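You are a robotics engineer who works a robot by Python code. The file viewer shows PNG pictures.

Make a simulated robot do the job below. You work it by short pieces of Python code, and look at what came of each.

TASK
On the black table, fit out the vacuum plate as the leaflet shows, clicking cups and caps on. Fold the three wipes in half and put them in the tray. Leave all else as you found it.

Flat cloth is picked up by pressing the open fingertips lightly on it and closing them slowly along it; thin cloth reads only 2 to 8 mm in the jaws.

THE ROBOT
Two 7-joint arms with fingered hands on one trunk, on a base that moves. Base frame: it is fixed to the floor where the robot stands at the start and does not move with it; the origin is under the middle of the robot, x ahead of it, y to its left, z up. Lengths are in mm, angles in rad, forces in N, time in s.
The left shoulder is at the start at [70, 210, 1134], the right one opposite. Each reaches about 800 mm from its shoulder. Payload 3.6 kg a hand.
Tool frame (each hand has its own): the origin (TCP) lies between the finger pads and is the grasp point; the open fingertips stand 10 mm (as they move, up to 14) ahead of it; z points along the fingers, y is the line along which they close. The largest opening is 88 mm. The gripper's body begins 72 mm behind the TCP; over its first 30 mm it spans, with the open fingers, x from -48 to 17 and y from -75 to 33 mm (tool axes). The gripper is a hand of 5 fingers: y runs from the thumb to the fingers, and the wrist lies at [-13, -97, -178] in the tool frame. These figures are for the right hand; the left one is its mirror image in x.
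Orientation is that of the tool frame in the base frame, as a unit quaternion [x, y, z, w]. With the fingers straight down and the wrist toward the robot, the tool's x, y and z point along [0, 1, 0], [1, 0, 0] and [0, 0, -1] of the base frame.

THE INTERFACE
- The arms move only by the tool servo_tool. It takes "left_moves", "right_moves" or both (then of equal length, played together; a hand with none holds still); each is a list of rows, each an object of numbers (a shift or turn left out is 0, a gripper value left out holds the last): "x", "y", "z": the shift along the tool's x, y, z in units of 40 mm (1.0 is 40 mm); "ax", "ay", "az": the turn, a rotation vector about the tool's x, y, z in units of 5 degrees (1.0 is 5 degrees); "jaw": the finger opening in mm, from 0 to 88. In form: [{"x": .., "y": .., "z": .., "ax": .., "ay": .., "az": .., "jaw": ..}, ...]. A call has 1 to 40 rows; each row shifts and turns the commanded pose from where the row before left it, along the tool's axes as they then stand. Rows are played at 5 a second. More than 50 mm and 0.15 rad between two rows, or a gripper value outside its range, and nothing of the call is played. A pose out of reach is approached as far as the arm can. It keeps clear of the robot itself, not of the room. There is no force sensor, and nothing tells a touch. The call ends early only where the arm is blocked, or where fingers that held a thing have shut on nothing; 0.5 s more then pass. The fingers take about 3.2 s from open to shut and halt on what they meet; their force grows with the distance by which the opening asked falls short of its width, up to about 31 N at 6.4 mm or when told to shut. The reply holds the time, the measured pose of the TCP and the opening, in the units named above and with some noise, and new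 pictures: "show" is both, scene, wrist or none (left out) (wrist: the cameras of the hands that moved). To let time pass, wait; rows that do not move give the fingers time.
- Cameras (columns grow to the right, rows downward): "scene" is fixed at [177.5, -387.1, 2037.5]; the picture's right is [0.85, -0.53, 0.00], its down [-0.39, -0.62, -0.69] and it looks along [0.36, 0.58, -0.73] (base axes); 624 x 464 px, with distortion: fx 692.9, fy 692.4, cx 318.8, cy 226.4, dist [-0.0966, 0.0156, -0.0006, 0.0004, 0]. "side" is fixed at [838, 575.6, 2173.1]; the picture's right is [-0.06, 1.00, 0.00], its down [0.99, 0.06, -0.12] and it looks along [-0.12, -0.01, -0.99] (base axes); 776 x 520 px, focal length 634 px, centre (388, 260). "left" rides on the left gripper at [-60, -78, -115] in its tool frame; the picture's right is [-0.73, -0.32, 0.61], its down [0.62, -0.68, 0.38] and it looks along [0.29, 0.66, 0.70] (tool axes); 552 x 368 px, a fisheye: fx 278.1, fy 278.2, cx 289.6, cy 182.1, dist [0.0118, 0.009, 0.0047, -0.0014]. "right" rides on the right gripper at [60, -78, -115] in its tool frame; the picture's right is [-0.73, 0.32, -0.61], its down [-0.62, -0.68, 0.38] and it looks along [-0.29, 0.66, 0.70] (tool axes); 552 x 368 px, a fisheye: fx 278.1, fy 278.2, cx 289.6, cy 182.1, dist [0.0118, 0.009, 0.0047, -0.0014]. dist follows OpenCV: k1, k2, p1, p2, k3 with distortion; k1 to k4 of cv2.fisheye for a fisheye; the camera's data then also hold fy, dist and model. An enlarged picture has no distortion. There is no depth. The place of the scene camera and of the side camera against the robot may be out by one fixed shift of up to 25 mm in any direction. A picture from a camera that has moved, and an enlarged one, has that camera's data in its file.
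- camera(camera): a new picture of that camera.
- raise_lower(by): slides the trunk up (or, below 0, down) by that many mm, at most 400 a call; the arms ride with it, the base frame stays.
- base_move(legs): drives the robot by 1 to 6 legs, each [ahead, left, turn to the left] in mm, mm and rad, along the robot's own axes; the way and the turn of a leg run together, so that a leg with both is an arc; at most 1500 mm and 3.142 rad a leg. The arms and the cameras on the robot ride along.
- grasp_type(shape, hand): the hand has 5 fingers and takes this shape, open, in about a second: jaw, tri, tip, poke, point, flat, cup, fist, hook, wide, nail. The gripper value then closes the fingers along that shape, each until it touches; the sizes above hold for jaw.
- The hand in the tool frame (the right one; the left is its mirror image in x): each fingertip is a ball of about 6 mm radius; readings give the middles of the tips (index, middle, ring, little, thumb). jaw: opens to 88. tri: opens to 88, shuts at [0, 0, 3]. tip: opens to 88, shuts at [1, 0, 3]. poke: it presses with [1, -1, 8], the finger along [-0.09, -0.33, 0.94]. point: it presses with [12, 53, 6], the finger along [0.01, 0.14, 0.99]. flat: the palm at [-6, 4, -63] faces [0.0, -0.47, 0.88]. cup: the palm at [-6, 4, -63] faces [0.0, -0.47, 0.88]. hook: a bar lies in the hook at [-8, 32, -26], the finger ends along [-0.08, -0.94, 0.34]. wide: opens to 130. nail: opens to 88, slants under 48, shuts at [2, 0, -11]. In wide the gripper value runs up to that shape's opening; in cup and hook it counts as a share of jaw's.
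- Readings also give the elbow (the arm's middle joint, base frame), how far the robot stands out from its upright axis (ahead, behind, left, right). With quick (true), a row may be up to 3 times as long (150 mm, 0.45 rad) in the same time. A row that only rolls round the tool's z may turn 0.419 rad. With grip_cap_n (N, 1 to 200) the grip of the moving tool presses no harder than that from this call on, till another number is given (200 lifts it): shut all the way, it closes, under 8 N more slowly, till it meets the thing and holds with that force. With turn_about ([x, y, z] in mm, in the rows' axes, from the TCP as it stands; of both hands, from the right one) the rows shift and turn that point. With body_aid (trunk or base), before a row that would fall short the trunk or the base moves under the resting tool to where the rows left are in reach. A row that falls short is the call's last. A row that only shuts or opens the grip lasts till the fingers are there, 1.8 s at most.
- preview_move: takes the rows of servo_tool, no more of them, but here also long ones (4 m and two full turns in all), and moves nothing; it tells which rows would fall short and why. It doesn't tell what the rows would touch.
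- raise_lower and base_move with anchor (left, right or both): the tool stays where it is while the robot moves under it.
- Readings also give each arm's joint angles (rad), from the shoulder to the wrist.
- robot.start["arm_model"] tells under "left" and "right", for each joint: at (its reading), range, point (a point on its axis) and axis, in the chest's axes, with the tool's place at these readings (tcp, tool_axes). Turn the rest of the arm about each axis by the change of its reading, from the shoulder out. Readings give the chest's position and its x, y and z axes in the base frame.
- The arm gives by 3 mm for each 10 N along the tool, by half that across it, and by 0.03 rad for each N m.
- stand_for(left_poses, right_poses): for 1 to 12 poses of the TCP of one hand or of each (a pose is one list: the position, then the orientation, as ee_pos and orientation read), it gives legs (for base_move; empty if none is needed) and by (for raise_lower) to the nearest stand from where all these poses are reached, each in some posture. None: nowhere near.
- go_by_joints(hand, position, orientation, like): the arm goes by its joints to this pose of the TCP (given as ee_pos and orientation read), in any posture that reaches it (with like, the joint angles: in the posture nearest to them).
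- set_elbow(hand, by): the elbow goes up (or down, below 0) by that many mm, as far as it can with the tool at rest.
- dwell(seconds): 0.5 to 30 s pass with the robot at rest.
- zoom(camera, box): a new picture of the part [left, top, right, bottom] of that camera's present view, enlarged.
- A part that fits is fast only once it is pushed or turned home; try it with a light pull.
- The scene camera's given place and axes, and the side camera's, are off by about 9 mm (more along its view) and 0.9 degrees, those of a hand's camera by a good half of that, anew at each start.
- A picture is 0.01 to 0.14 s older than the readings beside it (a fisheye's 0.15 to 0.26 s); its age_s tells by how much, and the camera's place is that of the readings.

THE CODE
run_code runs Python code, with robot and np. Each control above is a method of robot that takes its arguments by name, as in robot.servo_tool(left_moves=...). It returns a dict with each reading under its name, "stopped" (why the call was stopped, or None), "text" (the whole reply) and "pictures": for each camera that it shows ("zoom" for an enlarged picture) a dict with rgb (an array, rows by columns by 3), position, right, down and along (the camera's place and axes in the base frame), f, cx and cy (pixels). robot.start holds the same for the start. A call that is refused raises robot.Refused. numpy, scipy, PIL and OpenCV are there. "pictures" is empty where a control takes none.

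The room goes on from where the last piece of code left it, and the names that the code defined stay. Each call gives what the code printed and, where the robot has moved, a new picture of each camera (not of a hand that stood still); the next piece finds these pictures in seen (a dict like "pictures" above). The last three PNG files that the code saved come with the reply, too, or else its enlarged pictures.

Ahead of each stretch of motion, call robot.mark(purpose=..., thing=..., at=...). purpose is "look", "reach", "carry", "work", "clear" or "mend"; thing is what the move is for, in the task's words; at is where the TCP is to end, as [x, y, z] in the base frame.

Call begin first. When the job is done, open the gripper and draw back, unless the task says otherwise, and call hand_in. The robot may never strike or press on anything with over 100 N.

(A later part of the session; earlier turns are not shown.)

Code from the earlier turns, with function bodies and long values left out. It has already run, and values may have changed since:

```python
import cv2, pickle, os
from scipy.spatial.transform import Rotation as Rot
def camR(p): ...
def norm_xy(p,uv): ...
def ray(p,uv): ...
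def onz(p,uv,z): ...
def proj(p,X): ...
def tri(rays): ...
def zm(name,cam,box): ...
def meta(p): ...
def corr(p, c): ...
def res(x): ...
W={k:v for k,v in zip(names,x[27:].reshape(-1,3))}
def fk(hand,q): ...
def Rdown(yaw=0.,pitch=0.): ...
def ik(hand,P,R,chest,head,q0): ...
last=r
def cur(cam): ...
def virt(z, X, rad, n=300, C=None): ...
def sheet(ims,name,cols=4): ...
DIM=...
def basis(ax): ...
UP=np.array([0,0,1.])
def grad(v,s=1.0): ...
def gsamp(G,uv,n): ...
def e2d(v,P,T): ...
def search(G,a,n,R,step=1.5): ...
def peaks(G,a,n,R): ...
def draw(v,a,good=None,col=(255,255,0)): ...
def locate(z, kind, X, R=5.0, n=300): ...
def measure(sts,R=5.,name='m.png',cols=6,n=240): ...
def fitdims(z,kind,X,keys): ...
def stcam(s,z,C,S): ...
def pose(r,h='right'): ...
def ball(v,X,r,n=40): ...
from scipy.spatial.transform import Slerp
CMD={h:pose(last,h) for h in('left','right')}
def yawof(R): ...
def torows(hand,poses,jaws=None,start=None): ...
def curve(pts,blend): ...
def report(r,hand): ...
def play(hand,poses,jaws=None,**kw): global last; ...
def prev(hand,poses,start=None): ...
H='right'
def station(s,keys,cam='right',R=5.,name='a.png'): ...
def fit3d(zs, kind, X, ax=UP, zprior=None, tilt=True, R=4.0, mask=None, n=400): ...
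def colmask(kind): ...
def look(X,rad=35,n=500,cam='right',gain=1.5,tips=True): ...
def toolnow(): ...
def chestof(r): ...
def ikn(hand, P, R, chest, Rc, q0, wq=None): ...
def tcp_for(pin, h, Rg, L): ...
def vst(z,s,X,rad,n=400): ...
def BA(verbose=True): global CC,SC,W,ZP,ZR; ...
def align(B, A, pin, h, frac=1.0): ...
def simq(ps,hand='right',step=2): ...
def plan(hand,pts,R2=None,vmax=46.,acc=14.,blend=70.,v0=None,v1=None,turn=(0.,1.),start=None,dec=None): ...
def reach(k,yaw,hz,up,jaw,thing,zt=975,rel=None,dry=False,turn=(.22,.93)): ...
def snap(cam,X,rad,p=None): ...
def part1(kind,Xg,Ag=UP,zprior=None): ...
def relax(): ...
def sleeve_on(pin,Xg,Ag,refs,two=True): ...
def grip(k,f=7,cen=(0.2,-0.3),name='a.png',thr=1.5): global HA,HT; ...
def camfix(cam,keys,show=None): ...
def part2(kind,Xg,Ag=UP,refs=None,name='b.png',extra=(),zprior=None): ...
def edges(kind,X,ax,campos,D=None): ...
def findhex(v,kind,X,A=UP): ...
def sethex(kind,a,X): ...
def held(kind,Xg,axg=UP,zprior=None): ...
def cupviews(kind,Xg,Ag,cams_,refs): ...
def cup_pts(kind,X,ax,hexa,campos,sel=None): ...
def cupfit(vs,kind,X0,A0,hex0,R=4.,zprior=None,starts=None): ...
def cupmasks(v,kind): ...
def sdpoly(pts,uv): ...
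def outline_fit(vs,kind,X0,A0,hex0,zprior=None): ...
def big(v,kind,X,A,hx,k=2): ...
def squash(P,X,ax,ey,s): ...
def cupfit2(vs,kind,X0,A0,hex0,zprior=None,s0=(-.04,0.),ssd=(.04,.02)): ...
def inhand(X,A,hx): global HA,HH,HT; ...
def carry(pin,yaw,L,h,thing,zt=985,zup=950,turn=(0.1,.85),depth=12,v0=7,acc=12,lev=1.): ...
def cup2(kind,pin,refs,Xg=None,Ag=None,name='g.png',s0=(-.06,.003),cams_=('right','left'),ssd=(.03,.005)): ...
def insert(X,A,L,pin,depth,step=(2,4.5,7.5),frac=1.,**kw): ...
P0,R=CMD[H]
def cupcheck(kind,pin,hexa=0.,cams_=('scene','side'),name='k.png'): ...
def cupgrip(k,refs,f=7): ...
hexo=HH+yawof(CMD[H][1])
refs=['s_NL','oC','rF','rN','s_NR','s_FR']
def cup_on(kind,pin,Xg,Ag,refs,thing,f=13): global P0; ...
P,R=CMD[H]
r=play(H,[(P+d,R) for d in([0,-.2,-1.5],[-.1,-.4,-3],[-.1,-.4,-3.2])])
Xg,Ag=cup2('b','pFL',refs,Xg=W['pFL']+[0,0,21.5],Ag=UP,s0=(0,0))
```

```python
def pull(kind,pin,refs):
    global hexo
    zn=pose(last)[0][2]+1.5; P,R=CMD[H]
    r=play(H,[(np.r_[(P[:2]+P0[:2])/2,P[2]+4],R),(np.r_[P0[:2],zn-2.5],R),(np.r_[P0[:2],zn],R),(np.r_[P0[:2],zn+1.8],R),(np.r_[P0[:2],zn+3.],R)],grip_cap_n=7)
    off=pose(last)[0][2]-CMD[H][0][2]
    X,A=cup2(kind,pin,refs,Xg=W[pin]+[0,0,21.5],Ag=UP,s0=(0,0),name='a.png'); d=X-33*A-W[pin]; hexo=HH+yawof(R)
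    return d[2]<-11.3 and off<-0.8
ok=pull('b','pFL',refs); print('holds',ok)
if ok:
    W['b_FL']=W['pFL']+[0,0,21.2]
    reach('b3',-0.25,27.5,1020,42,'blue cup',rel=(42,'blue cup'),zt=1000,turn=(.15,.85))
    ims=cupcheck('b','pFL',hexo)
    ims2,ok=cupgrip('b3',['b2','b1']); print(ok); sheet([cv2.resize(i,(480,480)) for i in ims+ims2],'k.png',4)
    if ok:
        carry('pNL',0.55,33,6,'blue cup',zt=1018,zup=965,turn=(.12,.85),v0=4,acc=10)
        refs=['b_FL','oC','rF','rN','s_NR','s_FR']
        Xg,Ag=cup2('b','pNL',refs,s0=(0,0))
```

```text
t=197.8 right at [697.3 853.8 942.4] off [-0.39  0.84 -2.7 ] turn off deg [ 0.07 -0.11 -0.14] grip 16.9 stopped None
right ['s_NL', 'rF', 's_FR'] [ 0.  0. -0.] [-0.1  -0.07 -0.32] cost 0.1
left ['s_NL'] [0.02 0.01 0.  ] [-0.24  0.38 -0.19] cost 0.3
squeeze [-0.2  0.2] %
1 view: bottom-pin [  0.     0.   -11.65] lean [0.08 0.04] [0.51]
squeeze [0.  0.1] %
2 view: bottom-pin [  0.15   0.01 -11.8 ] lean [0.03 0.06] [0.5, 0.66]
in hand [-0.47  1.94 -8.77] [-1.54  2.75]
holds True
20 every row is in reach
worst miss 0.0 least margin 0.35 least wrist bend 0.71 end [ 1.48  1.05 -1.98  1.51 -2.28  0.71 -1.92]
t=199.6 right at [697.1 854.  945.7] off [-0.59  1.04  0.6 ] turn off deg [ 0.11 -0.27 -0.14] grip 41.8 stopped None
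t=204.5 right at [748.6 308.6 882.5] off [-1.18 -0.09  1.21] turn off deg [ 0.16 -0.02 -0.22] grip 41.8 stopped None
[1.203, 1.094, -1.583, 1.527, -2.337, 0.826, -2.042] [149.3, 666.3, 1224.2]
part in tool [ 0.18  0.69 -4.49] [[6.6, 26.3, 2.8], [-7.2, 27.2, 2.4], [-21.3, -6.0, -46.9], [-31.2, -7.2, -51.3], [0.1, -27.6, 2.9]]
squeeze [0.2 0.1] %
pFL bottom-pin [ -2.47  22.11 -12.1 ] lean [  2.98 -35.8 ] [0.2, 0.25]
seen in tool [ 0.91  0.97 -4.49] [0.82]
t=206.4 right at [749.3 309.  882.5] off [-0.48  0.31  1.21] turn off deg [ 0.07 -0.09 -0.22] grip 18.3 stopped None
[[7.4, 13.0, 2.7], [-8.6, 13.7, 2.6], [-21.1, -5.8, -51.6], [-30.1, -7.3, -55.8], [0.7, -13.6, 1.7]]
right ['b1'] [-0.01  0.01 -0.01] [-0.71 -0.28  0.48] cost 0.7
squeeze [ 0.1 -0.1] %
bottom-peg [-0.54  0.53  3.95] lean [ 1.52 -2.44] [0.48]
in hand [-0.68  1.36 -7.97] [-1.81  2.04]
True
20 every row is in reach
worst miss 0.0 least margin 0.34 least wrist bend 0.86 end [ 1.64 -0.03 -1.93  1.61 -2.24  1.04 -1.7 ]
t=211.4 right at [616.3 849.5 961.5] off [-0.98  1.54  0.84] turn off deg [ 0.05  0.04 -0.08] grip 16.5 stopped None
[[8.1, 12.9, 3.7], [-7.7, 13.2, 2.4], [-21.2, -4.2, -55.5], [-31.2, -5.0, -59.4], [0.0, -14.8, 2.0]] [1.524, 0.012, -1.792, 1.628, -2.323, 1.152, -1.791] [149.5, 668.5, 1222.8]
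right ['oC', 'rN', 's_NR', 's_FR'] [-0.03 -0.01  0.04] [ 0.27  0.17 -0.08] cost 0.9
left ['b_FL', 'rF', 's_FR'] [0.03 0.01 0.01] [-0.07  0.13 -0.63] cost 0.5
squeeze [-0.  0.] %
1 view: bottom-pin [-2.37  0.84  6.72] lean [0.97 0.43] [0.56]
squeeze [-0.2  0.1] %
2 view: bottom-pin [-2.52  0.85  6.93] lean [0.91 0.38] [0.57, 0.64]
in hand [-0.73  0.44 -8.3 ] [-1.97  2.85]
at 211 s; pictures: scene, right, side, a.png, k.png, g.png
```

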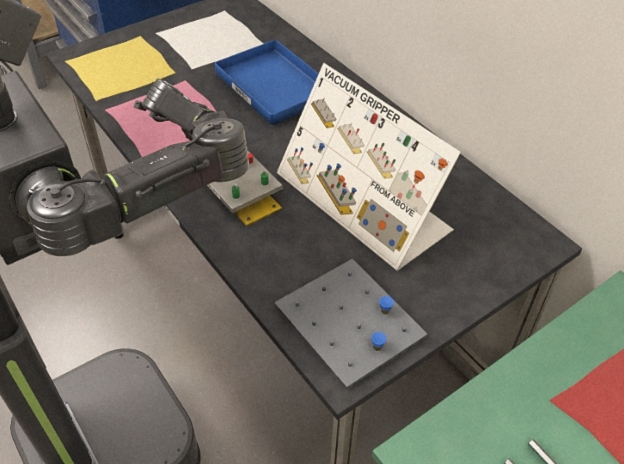

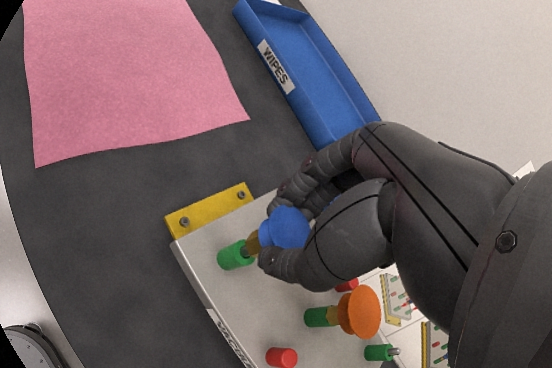

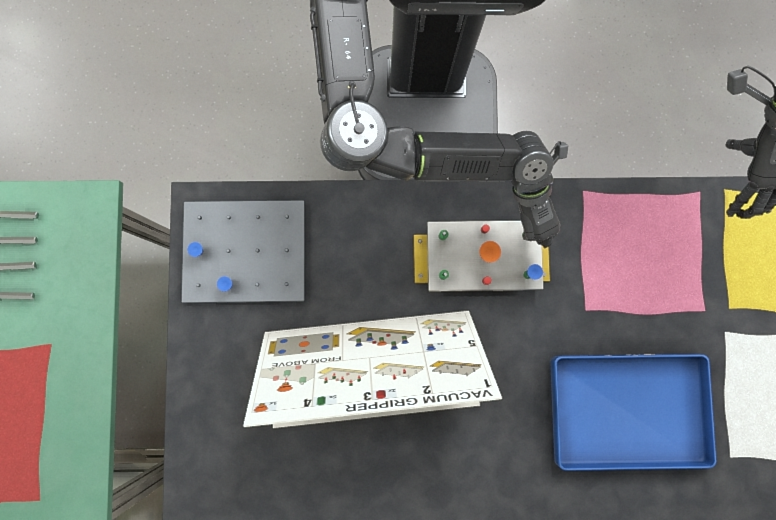

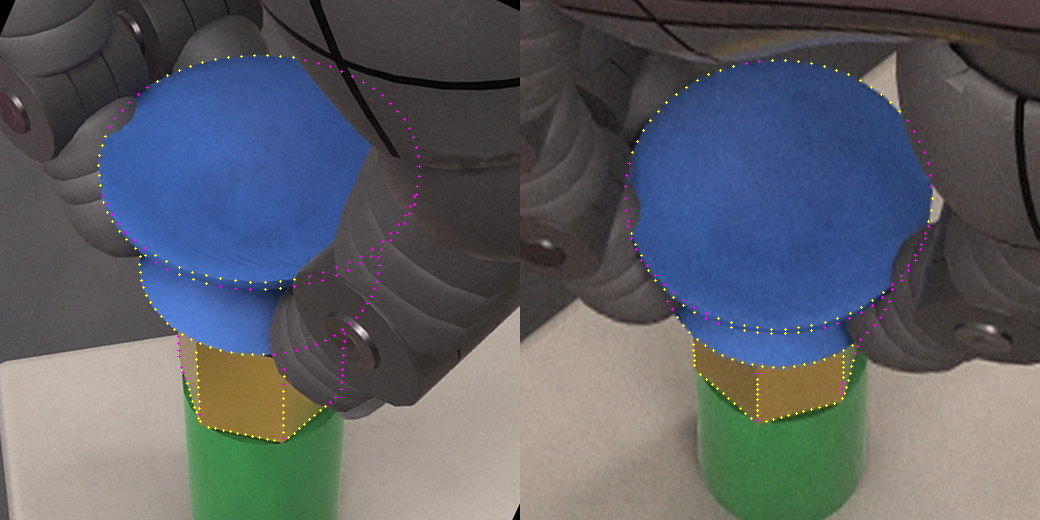

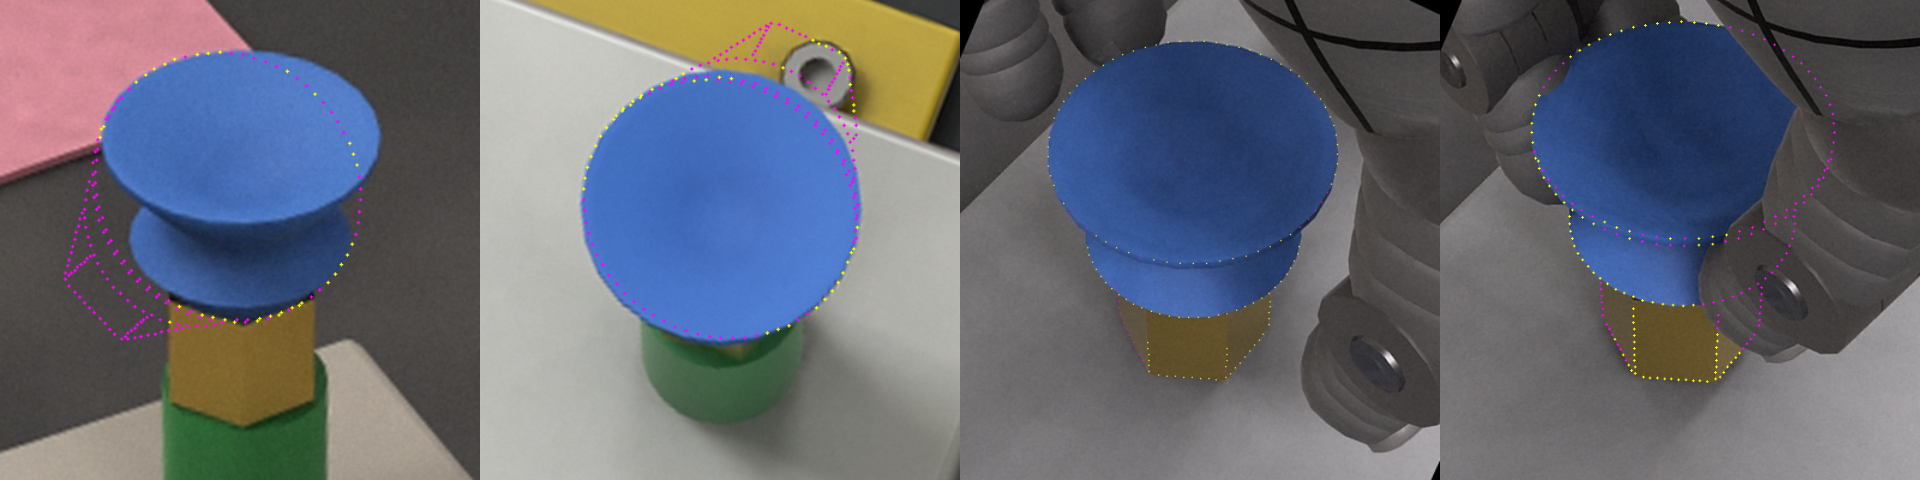

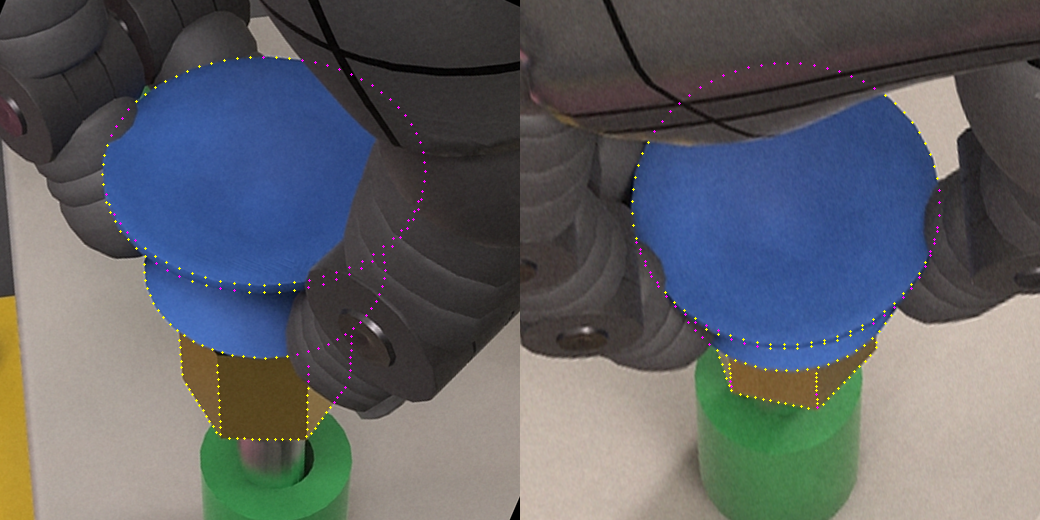

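```python
def cup_on(kind,pin,Xg,Ag,refs,thing,f=13):
    global P0
    r=insert(Xg+relax()*.6,Ag,33,pin,9.5)
    X,A=cup2(kind,pin,refs,s0=(0,0),name='a.png'); d=X-33*A-W[pin]
    if not(d[2]<-7.5 and np.hypot(*d[:2])<1.3): return None
    P0,R=CMD[H]; tot=11.8+d[2]+11.3; lat=-(X-W[pin])*[1,1,0]*.5+np.array([-.8,-1.7,0])
    robot.mark(purpose='work',thing=thing,at=list(P0-[0,0,3]))
    r=play(H,[(P0-[0,0,tot*u]+lat*max(0,u-.2)/.8,R) for u in(.12,.3,.52,.72,.88,1,1)],grip_cap_n=f); print(r['right_fingertips'])
    X,A=cup2(kind,pin,refs,Xg=W[pin]+[0,0,21.5],Ag=UP,s0=(0,0)); d=X-33*A-W[pin]
    return d[2]<-11.45 and np.hypot(*d[:2])<.35
home=cup_on('b','pNL',Xg,Ag,refs,'blue cup'); print('home',home)
if home: print('holds',pull('b','pNL',refs))
```

```text
t=213.3 right at [618.7 848.4 944.5] off [-0.52  0.92  0.22] turn off deg [-0.06  0.01 -0.07] grip 16.5 stopped None
right ['oC', 'rF', 'rN', 's_FR'] [-0.02 -0.01  0.02] [ 0.09 -0.44  0.31] cost 0.6
left ['b_FL', 'rF', 's_FR'] [0.03 0.01 0.01] [-0.09  0.15 -0.74] cost 0.7
squeeze [-0.2 -0.1] %
1 view: bottom-pin [ 0.24 -0.5  -9.7 ] lean [-0.01 -0.08] [0.56]
squeeze [-0.3  0. ] %
2 view: bottom-pin [ 0.09 -0.5  -9.52] lean [ 0.03 -0.21] [0.53, 0.6]
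in hand [-0.71  0.34 -8.41] [-2.19  2.79]
t=214.9 right at [617.4 848.1 941. ] off [-0.96  2.01 10.3 ] turn off deg [ 0.22 -0.41 -0.06] grip 16.7 stopped None
[[6.7, 13.2, 2.2], [-6.6, 12.7, 2.4], [-21.2, -4.2, -55.5], [-31.2, -5.0, -59.4], [-0.3, -12.2, 0.5]]
right ['oC', 'rF', 'rN', 's_FR'] [-0.04 -0.01  0.02] [ 0.79  0.11 -0.01] cost 1.4
left ['b_FL', 'rF', 's_FR'] [0.04 0.01 0.02] [ 0.3   0.36 -0.8 ] cost 1.2
squeeze [-0.3 -0.1] %
1 view: bottom-pin [ -0.12  -0.18 -11.64] lean [-0.16 -0.03] [0.5]
squeeze [-0.2 -0. ] %
2 view: bottom-pin [  0.06  -0.19 -11.87] lean [-0.1   0.05] [0.51, 0.57]
in hand [-0.79  1.13 -9.95] [-1.86  3.38]
home True
t=216.4 right at [618.3 848.3 943.2] off [-0.92  0.82 -2.3 ] turn off deg [-0.17  0.07  0.03] grip 15.2 stopped None
right ['oC', 'rF', 'rN', 's_FR'] [-0.02 -0.02  0.02] [ 0.18 -0.09 -0.41] cost 0.7
left ['b_FL', 'rF', 's_FR'] [0.03 0.01 0.01] [-0.12  0.22 -0.71] cost 0.7
squeeze [-0.5 -0.1] %
1 view: bottom-pin [ -0.07  -0.15 -11.59] lean [-0.05  0.06] [0.52]
squeeze [-0.2  0. ] %
2 view: bottom-pin [  0.    -0.15 -11.71] lean [0.02 0.12] [0.54, 0.6]
in hand [-0.52  0.8  -8.2 ] [-1.96  2.88]
holds True
at 216 s; pictures: scene, right, side, g.png, a.png
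```

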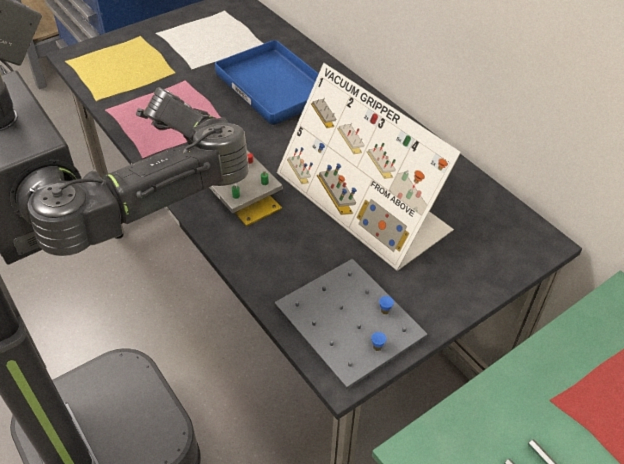

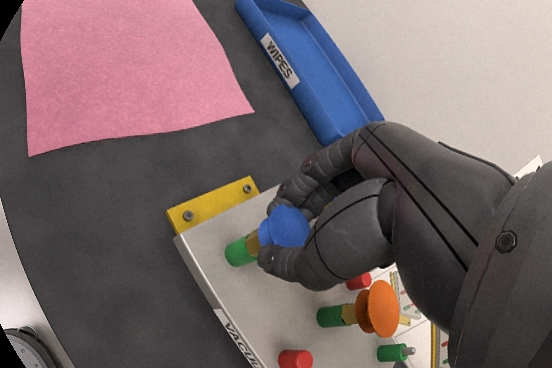

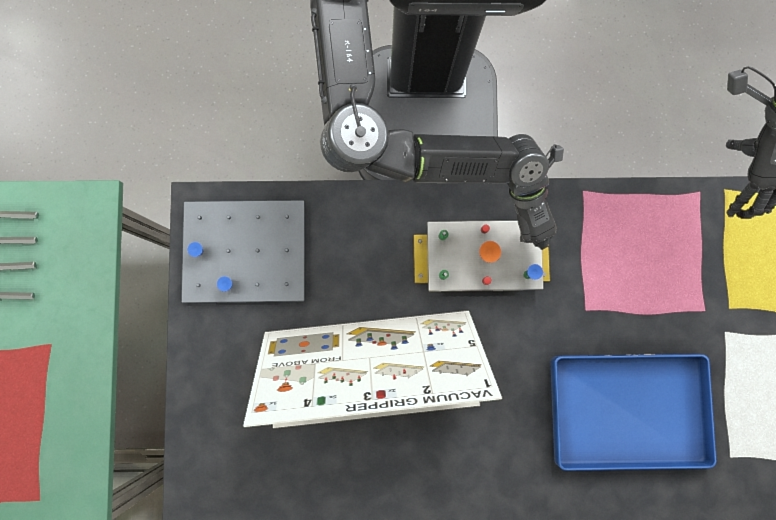

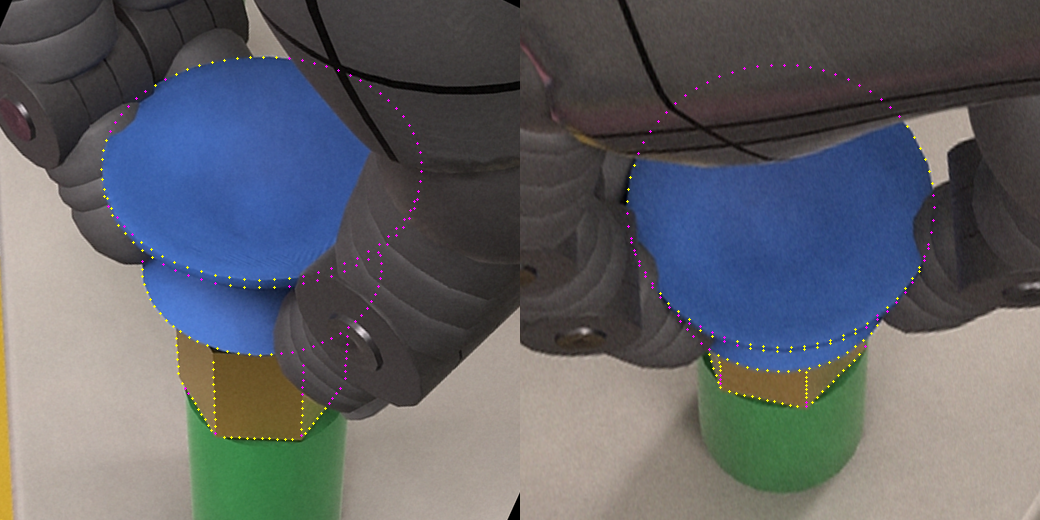

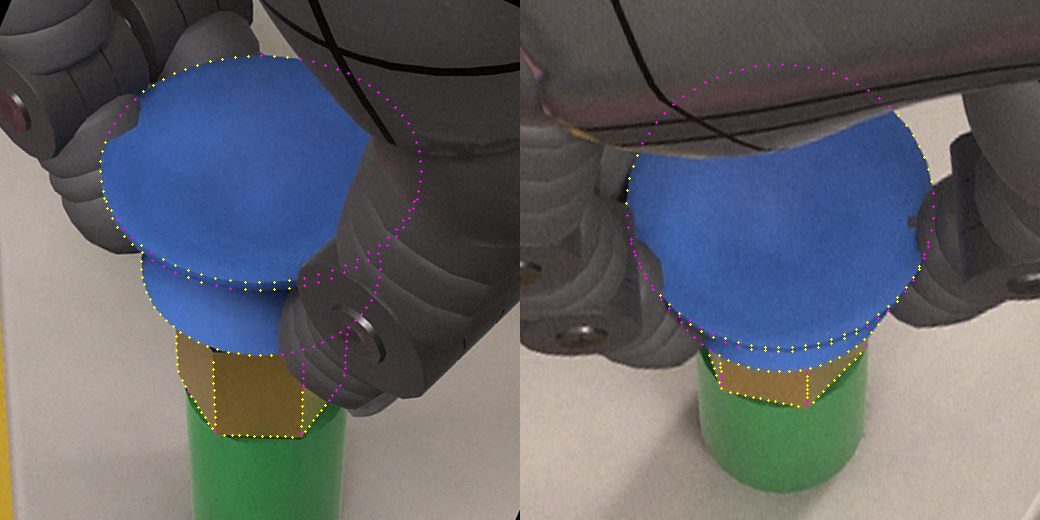

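```python
W['b_NL']=W['pNL']+[0,0,21.2]
reach('b2',-0.35,27.5,1020,42,'blue cup',rel=(42,'blue cup'),zt=1000,turn=(.15,.85))
ims2,ok=cupgrip('b2',['b1']); print(ok); sheet([cv2.resize(i,(480,480)) for i in ims2],'k.png',4)
if ok:
    carry('pFR',0.35,33,6,'blue cup',zt=1012,zup=965,turn=(.12,.85),v0=4,acc=10)
    refs=['b_FL','b_NL','oC','rF','rN','s_NR']
    Xg,Ag=cup2('b','pFR',refs,s0=(0,0))
```

```text
21 every row is in reach
worst miss 0.0 least margin 0.35 least wrist bend 0.61 end [ 1.59  1.06 -2.16  1.38 -2.16  0.61 -1.94]
t=218.2 right at [618.6 848.5 946.2] off [-0.62  1.02  0.7 ] turn off deg [-0.06  0.01 -0.07] grip 42.5 stopped None
t=223.4 right at [753.  248.7 882.4] off [-1.21 -0.2   1.11] turn off deg [ 0.04 -0.25  0.1 ] grip 42.5 stopped None
[1.431, 1.114, -1.904, 1.405, -2.215, 0.693, -2.012] [149.3, 666.2, 1222.3]
part in tool [ 0.44  0.73 -4.63] [[7.7, 27.0, 2.4], [-7.4, 26.8, 3.5], [-20.6, -6.2, -46.4], [-29.5, -7.3, -51.6], [-0.2, -27.8, 2.5]]
seen in tool [ 1.07  1.03 -4.3 ] [0.88]
t=224.4 right at [753.4 249.6 882.7] off [-2.02  0.49  1.41] turn off deg [ 0.04 -0.25  0.1 ] grip 21.3 stopped None
[[7.6, 14.8, 4.0], [-6.7, 15.6, 3.3], [-20.6, -6.2, -46.4], [-29.5, -7.3, -51.6], [-0.5, -18.9, 3.9]]
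right ['b1'] [-0.01  0.01 -0.01] [-0.6  -0.33  0.47] cost 0.6
squeeze [-0.2 -0.1] %
bottom-peg [-0.08  0.19  0.55] lean [-2.19  0.77] [0.65]
in hand [ 0.09 -0.38 -4.4 ] [ 0.12 -2.25]
True
17 every row is in reach
worst miss 0.0 least margin 0.36 least wrist bend 0.7 end [ 1.56  0.42 -1.8   1.65 -2.16  1.03 -1.98]
t=229.0 right at [709.6 685.3 965.5] off [-1.37  0.67  1.2 ] turn off deg [ 0.03 -0.04 -0.26] grip 17.6 stopped None
[[6.8, 12.3, 3.4], [-8.1, 12.9, 2.7], [-20.7, -3.9, -54.8], [-31.4, -4.9, -59.0], [0.7, -14.4, 2.4]] [1.566, 0.429, -1.796, 1.676, -2.173, 1.04, -1.96] [149.6, 667.6, 1222.3]
right ['b_FL', 'b_NL', 'oC', 'rF', 'rN', 's_NR'] [-0.01 -0.01  0.01] [ 0.    0.1  -0.01] cost 0.3
left ['b_FL', 'b_NL', 'oC', 'rF', 'rN'] [ 0.01 -0.   -0.  ] [-0.16  0.49 -0.8 ] cost 1.5
squeeze [-0.1 -0.1] %
1 view: bottom-pin [-4.01 -0.46 11.16] lean [ 6.03 -0.39] [0.53]
squeeze [0.3 0.6] %
2 view: bottom-pin [-3.54 -0.62 10.52] lean [ 6.13 -0.38] [0.52, 0.64]
in hand [-1.87  0.51 -7.8 ] [-2.18  3.36]
at 229 s; pictures: scene, right, side, k.png, g.png
```

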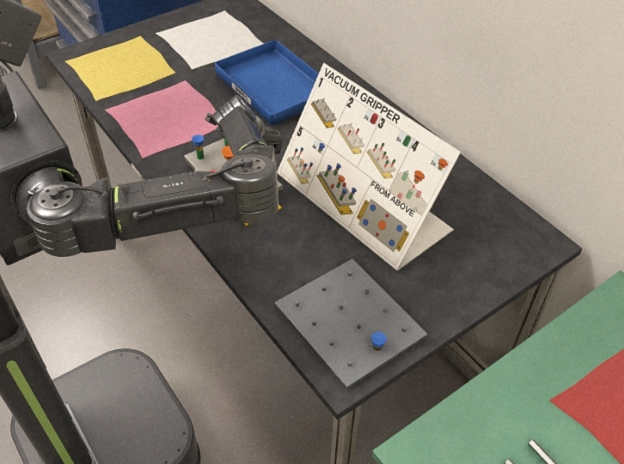

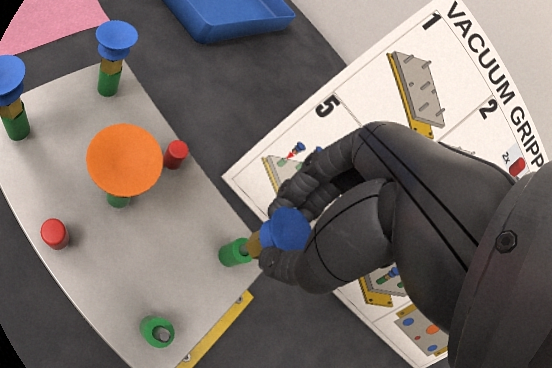

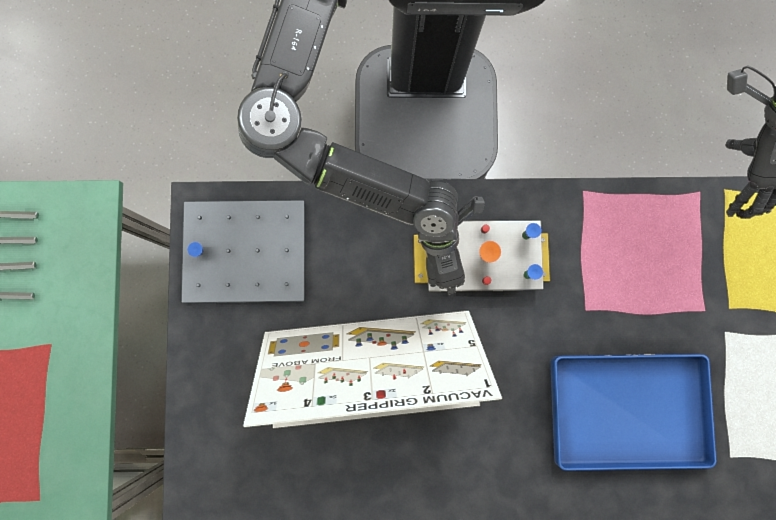

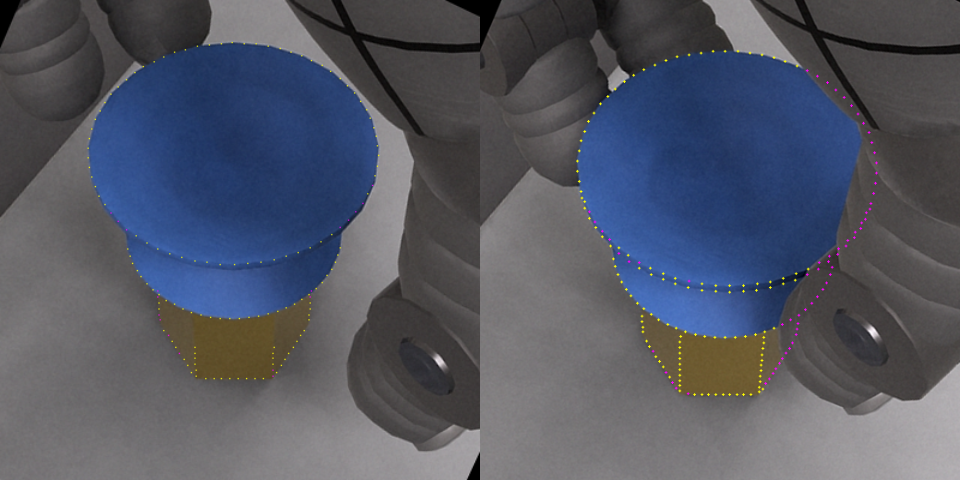

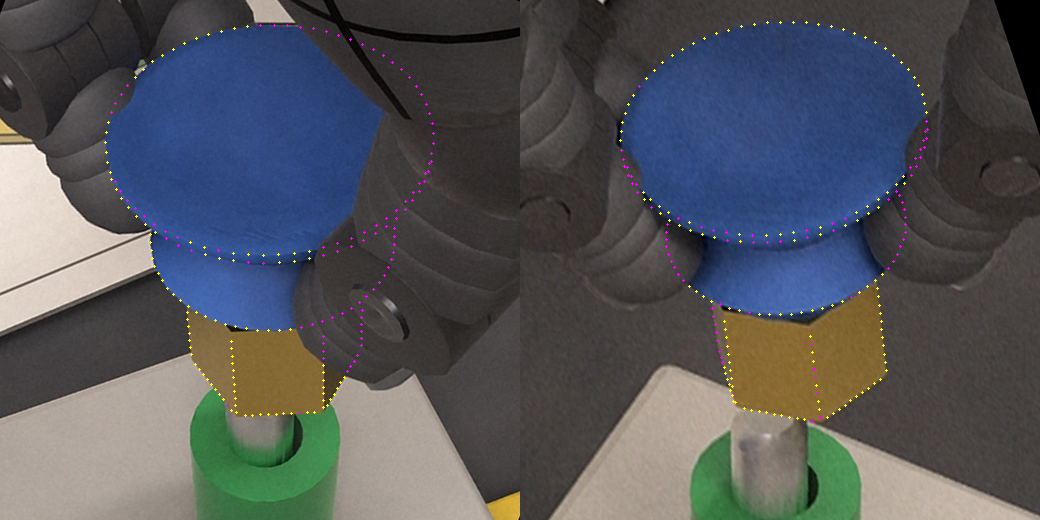

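```python
P1,R1=align(Xg-33*Ag+relax()*.6,Ag,'pFR',3.5); P,R=CMD[H]; sl=Slerp([0,1],Rot.from_matrix([R,R1]))
r=play(H,[(P+(P1-P)*u,sl(u).as_matrix()) for u in(.35,.75,1)])
Xg,Ag=cup2('b','pFR',refs,s0=(0,0),name='k.png'); d=Xg-33*Ag-W['pFR']
if np.hypot(*d[:2])<2.5 and d[2]>1.5:
    home=cup_on('b','pFR',Xg,Ag,refs,'blue cup'); print('home',home)
    if home: print('holds',pull('b','pFR',refs))
```

```text
t=230.2 right at [710.5 686.3 958.8] off [-1.08  0.63  1.15] turn off deg [-0.04 -0.17 -0.29] grip 17.4 stopped None
right ['b_FL', 'b_NL', 'oC', 'rF', 'rN', 's_NR'] [ 0.01 -0.01  0.01] [ 0.79 -0.04  0.51] cost 0.8
left ['b_FL', 'b_NL', 'oC', 'rF'] [ 0.01  0.01 -0.01] [-0.24  0.43 -0.44] cost 0.7
squeeze [-0.1 -0.1] %
1 view: bottom-pin [0.48 0.51 4.82] lean [-1.02 -0.1 ] [0.52]
squeeze [-0.2  0.7] %
2 view: bottom-pin [0.61 0.46 4.77] lean [-0.8  -0.33] [0.41, 0.59]
in hand [-1.52  0.07 -8.23] [-2.44  2.58]
t=231.8 right at [710.  685.9 944.2] off [-1.06  0.3   0.69] turn off deg [ 0.05 -0.1  -0.14] grip 17.4 stopped None
right ['b_FL', 'b_NL', 'oC', 'rF', 'rN', 's_NR'] [-0.01 -0.01  0.01] [ 0.63 -0.24  0.56] cost 0.9
left ['b_FL', 'b_NL', 'oC', 'rF', 'rN'] [ 0.01  0.01 -0.01] [-0.32  0.4  -0.67] cost 1.1
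squeeze [-0.2 -0. ] %
1 view: bottom-pin [-0.49  0.01 -9.59] lean [-0.21 -0.03] [0.52]
squeeze [-0.1  1.9] %
2 view: bottom-pin [-0.36 -0.13 -9.77] lean [ 0.18 -0.27] [0.45, 0.36]
in hand [-1.64  0.15 -8.2 ] [-2.66  2.55]
t=233.3 right at [710.3 685.7 940.9] off [-0.08  1.66 10.72] turn off deg [ 0.32 -0.71 -0.13] grip 16.7 stopped None
[[8.1, 10.7, 2.9], [-7.0, 12.5, 2.8], [-20.3, -2.6, -56.0], [-31.4, -4.9, -59.0], [-0.9, -12.9, 0.8]]
right ['b_FL', 'b_NL', 'oC', 'rF', 'rN', 's_NR'] [-0.02  0.01  0.01] [ 0.25 -0.3   0.07] cost 0.7
left ['b_FL', 'b_NL', 'oC', 'rF', 'rN'] [ 0.02  0.01 -0.01] [ 0.21  0.44 -0.79] cost 1.1
squeeze [-0.2  0. ] %
1 view: bottom-pin [  0.01  -0.01 -11.73] lean [-0.04  0.01] [0.51]
squeeze [-0.2  0.3] %
2 view: bottom-pin [ -0.06  -0.04 -11.62] lean [-0.02  0.07] [0.5, 0.6]
in hand [ -1.3    0.65 -10.2 ] [-2.21  3.17]
home True
t=234.5 right at [710.2 685.9 942.9] off [-0.86  0.3  -2.5 ] turn off deg [-0.04 -0.03 -0.08] grip 15.4 stopped None
right ['b_FL', 'b_NL', 'oC', 'rF', 'rN', 's_NR'] [-0.01 -0.04  0.  ] [ 0.14 -0.31 -0.48] cost 1.4
left ['b_FL', 'b_NL', 'oC', 'rF', 'rN'] [ 0.01  0.01 -0.01] [-0.32  0.43 -0.73] cost 1.1
squeeze [-0.4 -0.1] %
1 view: bottom-pin [ -0.09   0.04 -11.54] lean [-0.06 -0.  ] [0.5]
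squeeze [-0.4  0.3] %
2 view: bottom-pin [  0.02  -0.03 -11.56] lean [-0.05 -0.01] [0.48, 0.62]
in hand [-1.6   0.64 -8.63] [-2.35  2.35]
holds True
at 235 s; pictures: scene, right, side, k.png, g.png, a.png
```

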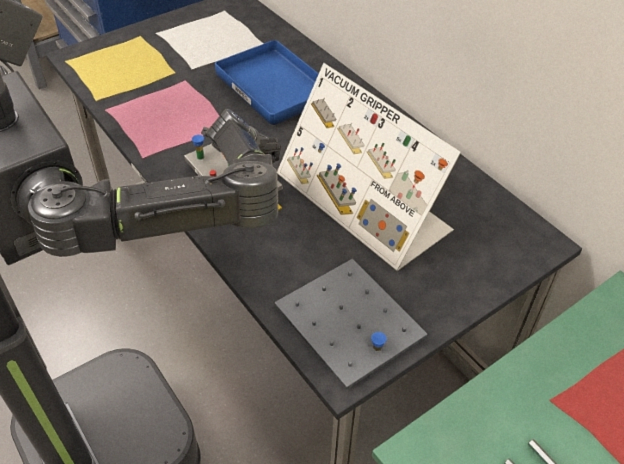

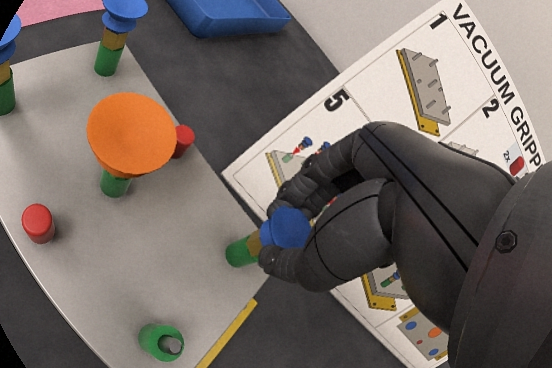

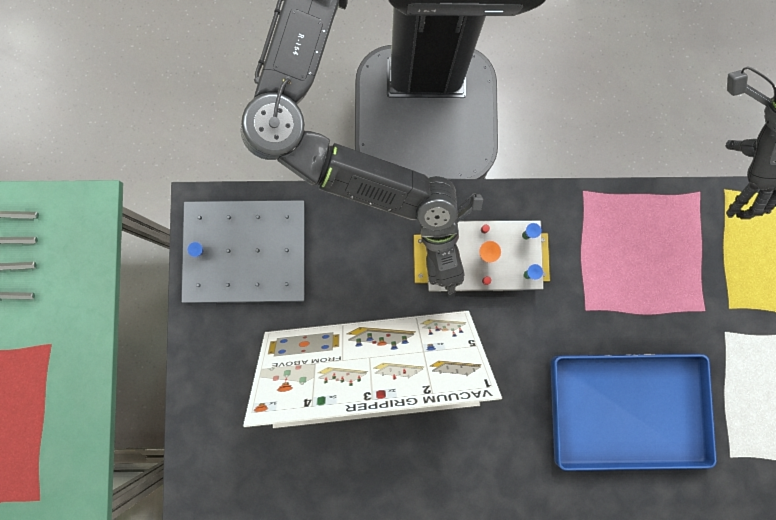

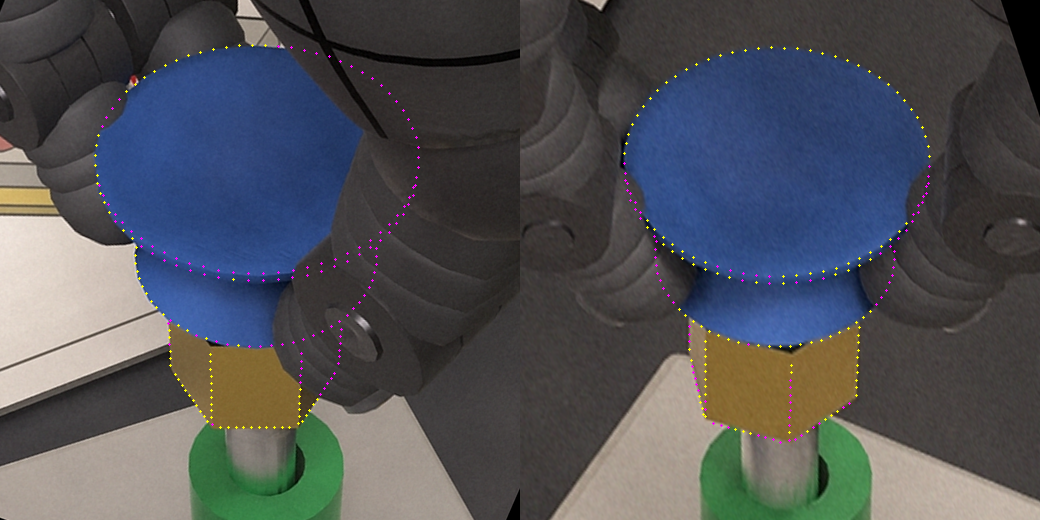

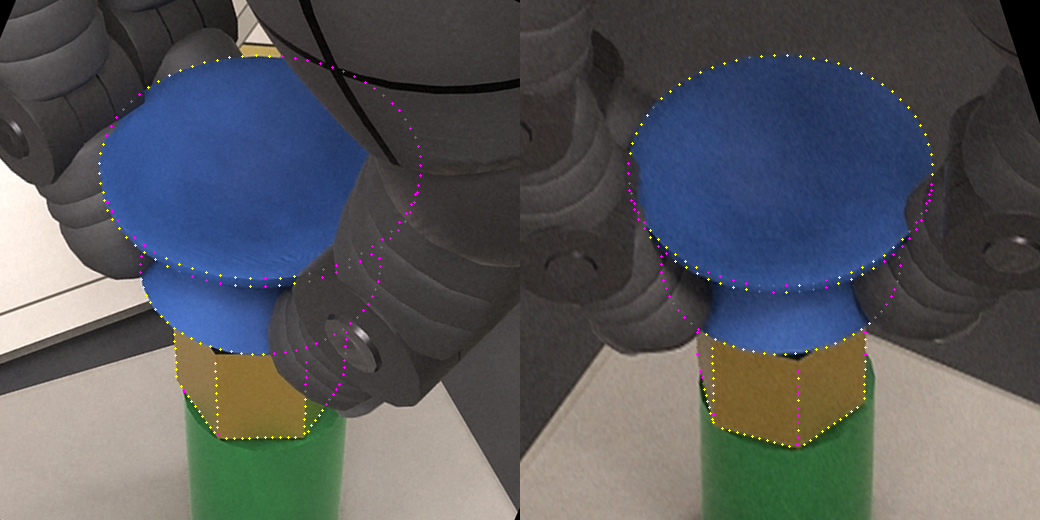

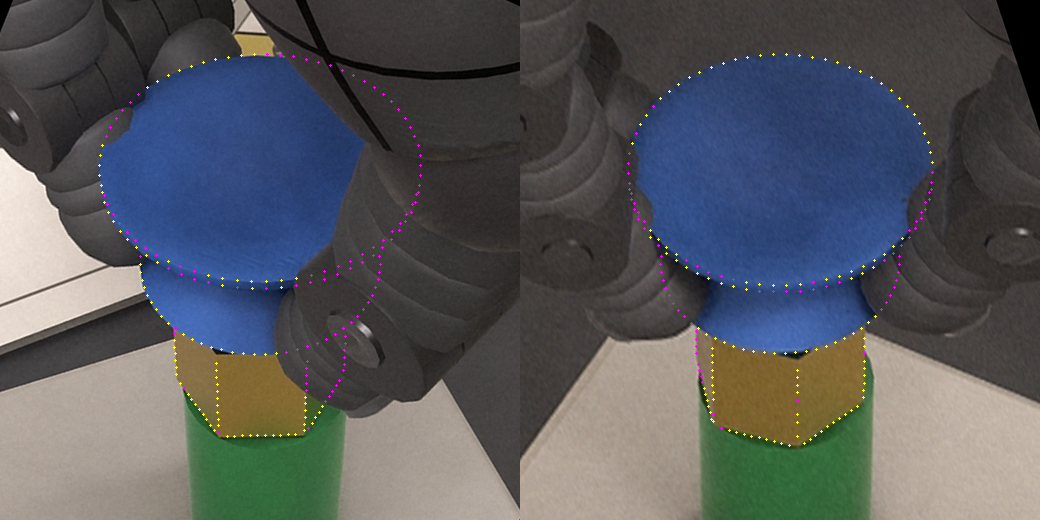

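```python
def cupgrip(k,refs,f=7):
    kind=k[0]; sethex(kind,0.6,W[k])
    P,R=toolnow(); X,A,ims,q=held(kind,W[k],zprior=(W[k][2],0.03)); t=R.T@(X-P); print('seen in tool',t,q); sethex(kind,None,0)
    assert q[0]>0.45 and np.hypot(*t[:2])<3.5
    d=R@np.r_[t[:2]-[.2,0],0]; Pc,Rc=CMD[H]; d=d*0.7 if np.linalg.norm(d)>1.7 else d*0
    camfix('right',[k])
    r=play(H,[(Pc+d,Rc)]*(2 if d.any() else 1),[None,0.] if d.any() else [0.],grip_cap_n=f); print(r['right_fingertips'])
    vs=cupviews(kind,W[k],UP,['right'],refs)
    X,A,hx,ims2,q,sq=cupfit2(vs,kind,W[k],UP,0.6,s0=(-.02,0),ssd=(.04,.004)); print('bottom-peg',X-33*A-W[k]+[0,0,33],'lean',np.degrees(A[:2]),q); inhand(X,A,hx)
    return ims+ims2,q[0]>.4 and np.degrees(np.hypot(*A[:2]))<9
W['b_FR']=W['pFR']+[0,0,21.2]
reach('b1',-0.4,27.,1020,42,'blue cup',rel=(42,'blue cup'),zt=1000,turn=(.12,.85))
ims2,ok=cupgrip('b1',None); print(ok); sheet([cv2.resize(i,(480,480)) for i in ims2],'k.png',4)
if ok:
    carry('pNR',0.45,33,6,'blue cup',zt=1008,zup=965,turn=(.12,.85),v0=4,acc=10)
    refs=['b_FL','b_NL','oC','rF','rN','b_FR']
    Xg,Ag=cup2('b','pNR',refs,s0=(0,0),cams_=('right',))
```

```text
19 every row is in reach
worst miss 0.0 least margin 0.35 least wrist bend 0.62 end [ 1.52  1.33 -2.04  1.53 -2.24  0.62 -2.01]
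t=236.4 right at [710.2 686.  946.1] off [-0.86  0.4   0.7 ] turn off deg [ 0.05 -0.1  -0.14] grip 42.7 stopped None
t=241.2 right at [687.6 184.4 881.5] off [-1.26  0.47  0.71] turn off deg [-0.16  0.03  0.08] grip 42.7 stopped None
[1.492, 1.344, -2.0, 1.545, -2.25, 0.639, -2.019] [149.0, 665.9, 1221.5]
part in tool [-0.07  0.85 -5.48] [[6.3, 27.4, 2.7], [-7.2, 26.9, 3.2], [-21.3, -6.5, -45.9], [-30.5, -6.1, -52.0], [0.2, -28.1, 2.3]]
seen in tool [ 1.68  1.34 -5.48] [0.88]
right ['b1'] [-0.01  0.01 -0.01] [-1.19 -1.13  0.29] cost 2.3
t=243.5 right at [688.4 185.4 881.6] off [-1.73  0.88  0.81] turn off deg [-0.16  0.03  0.08] grip 17.4 stopped None
[[7.4, 12.0, 3.1], [-7.4, 14.0, 3.7], [-20.8, -5.2, -49.5], [-30.4, -6.5, -54.3], [0.6, -18.4, 1.9]]
squeeze [-0.3 -0.2] %
bottom-peg [-0.44 -0.05  1.83] lean [-4.5  -0.29] [0.56]
in hand [-1.27 -1.29 -6.8 ] [-2.13 -4.16]
True
19 every row is in reach
worst miss 0.0 least margin 0.35 least wrist bend 0.65 end [ 1.7   0.45 -1.96  1.95 -2.19  1.05 -1.8 ]
t=248.9 right at [629.9 680.5 961.9] off [-1.4   0.5   0.06] turn off deg [ 0.08  0.01 -0.11] grip 15.8 stopped None
[[6.8, 10.4, 3.4], [-8.9, 12.6, 2.4], [-21.1, -4.1, -55.5], [-30.6, -5.3, -58.8], [0.0, -15.7, 1.4]] [1.58, 0.494, -1.829, 1.974, -2.244, 1.145, -1.862] [149.5, 667.5, 1223.0]
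right ['b_FL', 'b_NL', 'oC', 'rN'] [ 0.01 -0.01 -0.  ] [ 0.37 -0.03  0.03] cost 0.5
squeeze [-0.1  0. ] %
1 view: bottom-pin [-3.68 -1.99  7.67] lean [4.7  3.56] [0.49]
in hand [-1.96 -1.05 -8.28] [-0.83  1.6 ]
at 249 s; pictures: scene, right, side, k.png, g.png
```

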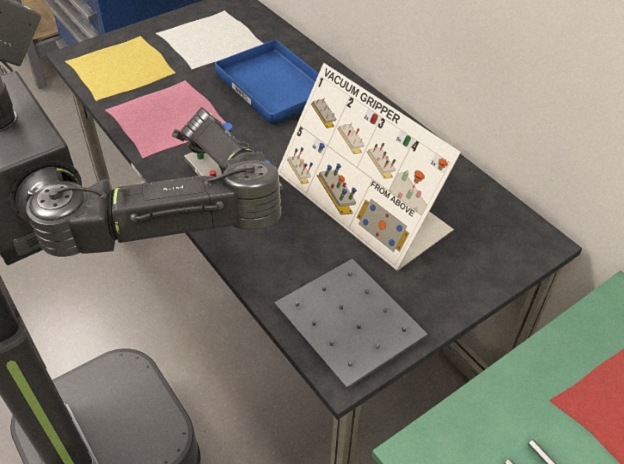

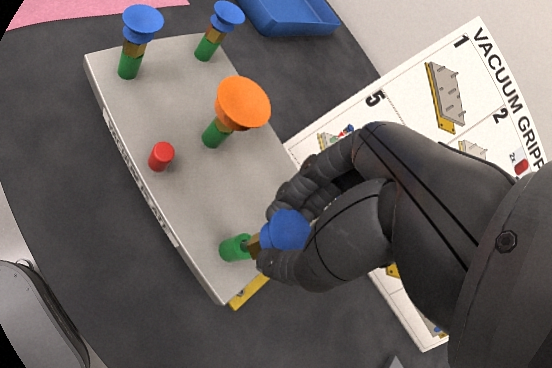

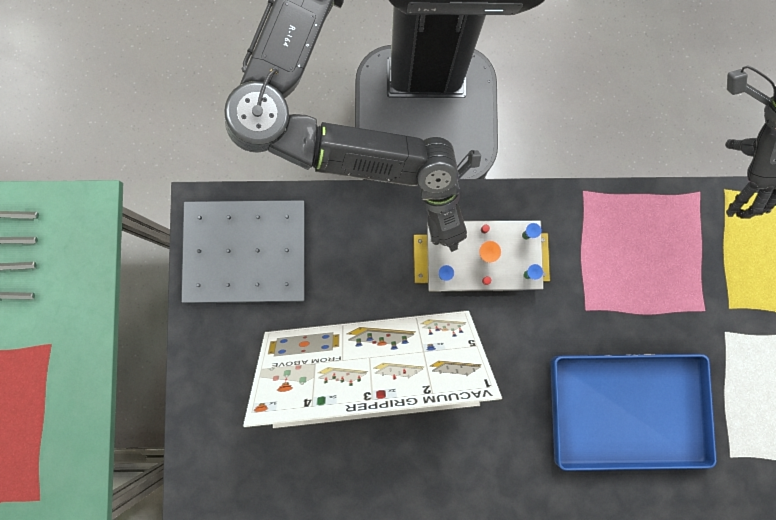

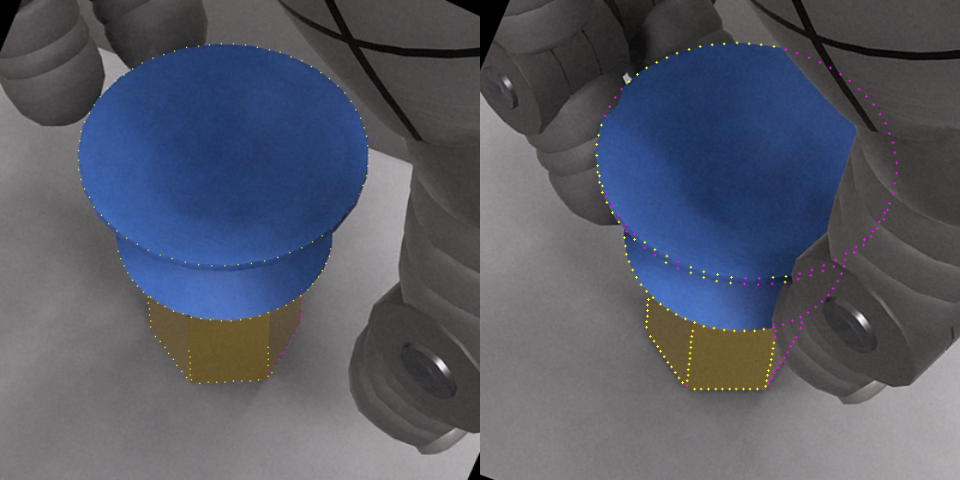

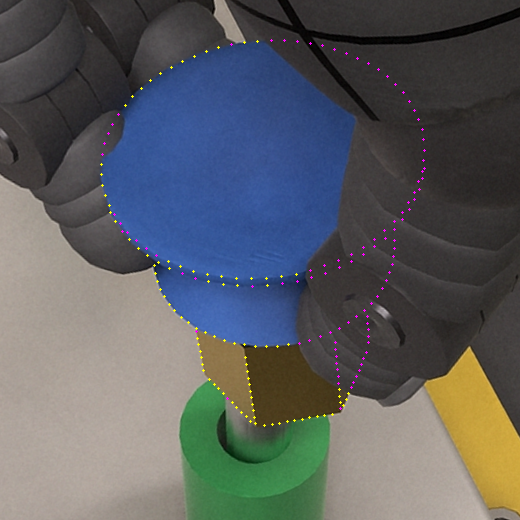

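```python
_cup2=cup2
def cup2(*a,**k): k['cams_']=('right',); return _cup2(*a,**k)
P1,R1=align(Xg-33*Ag+[.2,0,-.3],Ag,'pNR',3.,frac=.9); P,R=CMD[H]; sl=Slerp([0,1],Rot.from_matrix([R,R1]))
r=play(H,[(P+(P1-P)*u,sl(u).as_matrix()) for u in(.35,.75,1)])
Xg,Ag=cup2('b','pNR',refs,s0=(0,0),name='k.png'); d=Xg-33*Ag-W['pNR']
if np.hypot(*d[:2])<2.5 and d[2]>1.2:
    MEANOFF=np.array([-1.,.4,.7])
    home=cup_on('b','pNR',Xg+[.15,0,-.2],Ag,refs,'blue cup'); print('home',home)
    if home: print('holds',pull('b','pNR',refs))
```

```text
t=250.0 right at [631.9 681.8 958.3] off [-1.04  1.21  0.48] turn off deg [-0.04 -0.13 -0.15] grip 15.8 stopped None
right ['b_NL', 'oC', 'rN'] [-0.02 -0.01 -0.  ] [ 0.06 -0.42  0.08] cost 0.6
squeeze [-0.2 -0.1] %
1 view: bottom-pin [-0.1   0.13  4.05] lean [0.27 0.68] [0.49]
in hand [-1.94 -1.19 -8.5 ] [-0.69  1.66]
t=251.4 right at [631.9 681.2 945.4] off [-0.86  0.78  0.97] turn off deg [-0.39 -0.2  -0.14] grip 15.8 stopped None
right ['b_FL', 'b_NL', 'oC', 'rN'] [ 0.01 -0.01 -0.01] [ 0.22 -0.64  0.86] cost 1.8
squeeze [ 0.1 -0. ] %
1 view: bottom-pin [ 0.25 -0.39 -8.49] lean [0.16 0.23] [0.5]
in hand [-1.99 -0.96 -8.18] [-0.79  1.71]
t=252.9 right at [630.9 681.  940.8] off [-0.89  2.15 10.98] turn off deg [ 0.35 -0.53 -0.04] grip 16.1 stopped None
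[[8.2, 8.7, 3.3], [-7.0, 11.8, 2.4], [-21.1, -4.1, -55.5], [-30.6, -5.3, -58.8], [-0.2, -14.5, 1.8]]
right ['b_FL', 'b_NL', 'oC', 'rN'] [-0.01  0.    0.03] [0.4  0.25 0.19] cost 0.6
squeeze [ 0. -0.] %
1 view: bottom-pin [ -0.02  -0.06 -11.8 ] lean [0.02 0.13] [0.44]
in hand [ -2.27  -0.55 -10.17] [-0.39  2.2 ]
home True
t=254.2 right at [631.5 680.8 942.9] off [-1.26  0.38 -2.4 ] turn off deg [-0.05  0.13  0.02] grip 14.5 stopped None
right ['b_FL', 'b_NL', 'oC', 'rN'] [ 0.01 -0.03  0.02] [ 0.43  0.2  -0.27] cost 0.8
squeeze [ 0.1 -0. ] %
1 view: bottom-pin [ -0.02  -0.11 -11.58] lean [0.07 0.1 ] [0.47]
in hand [-1.97 -1.14 -8.47] [-0.53  1.52]
holds True
at 254 s; pictures: scene, right, side, k.png, g.png, a.png
```

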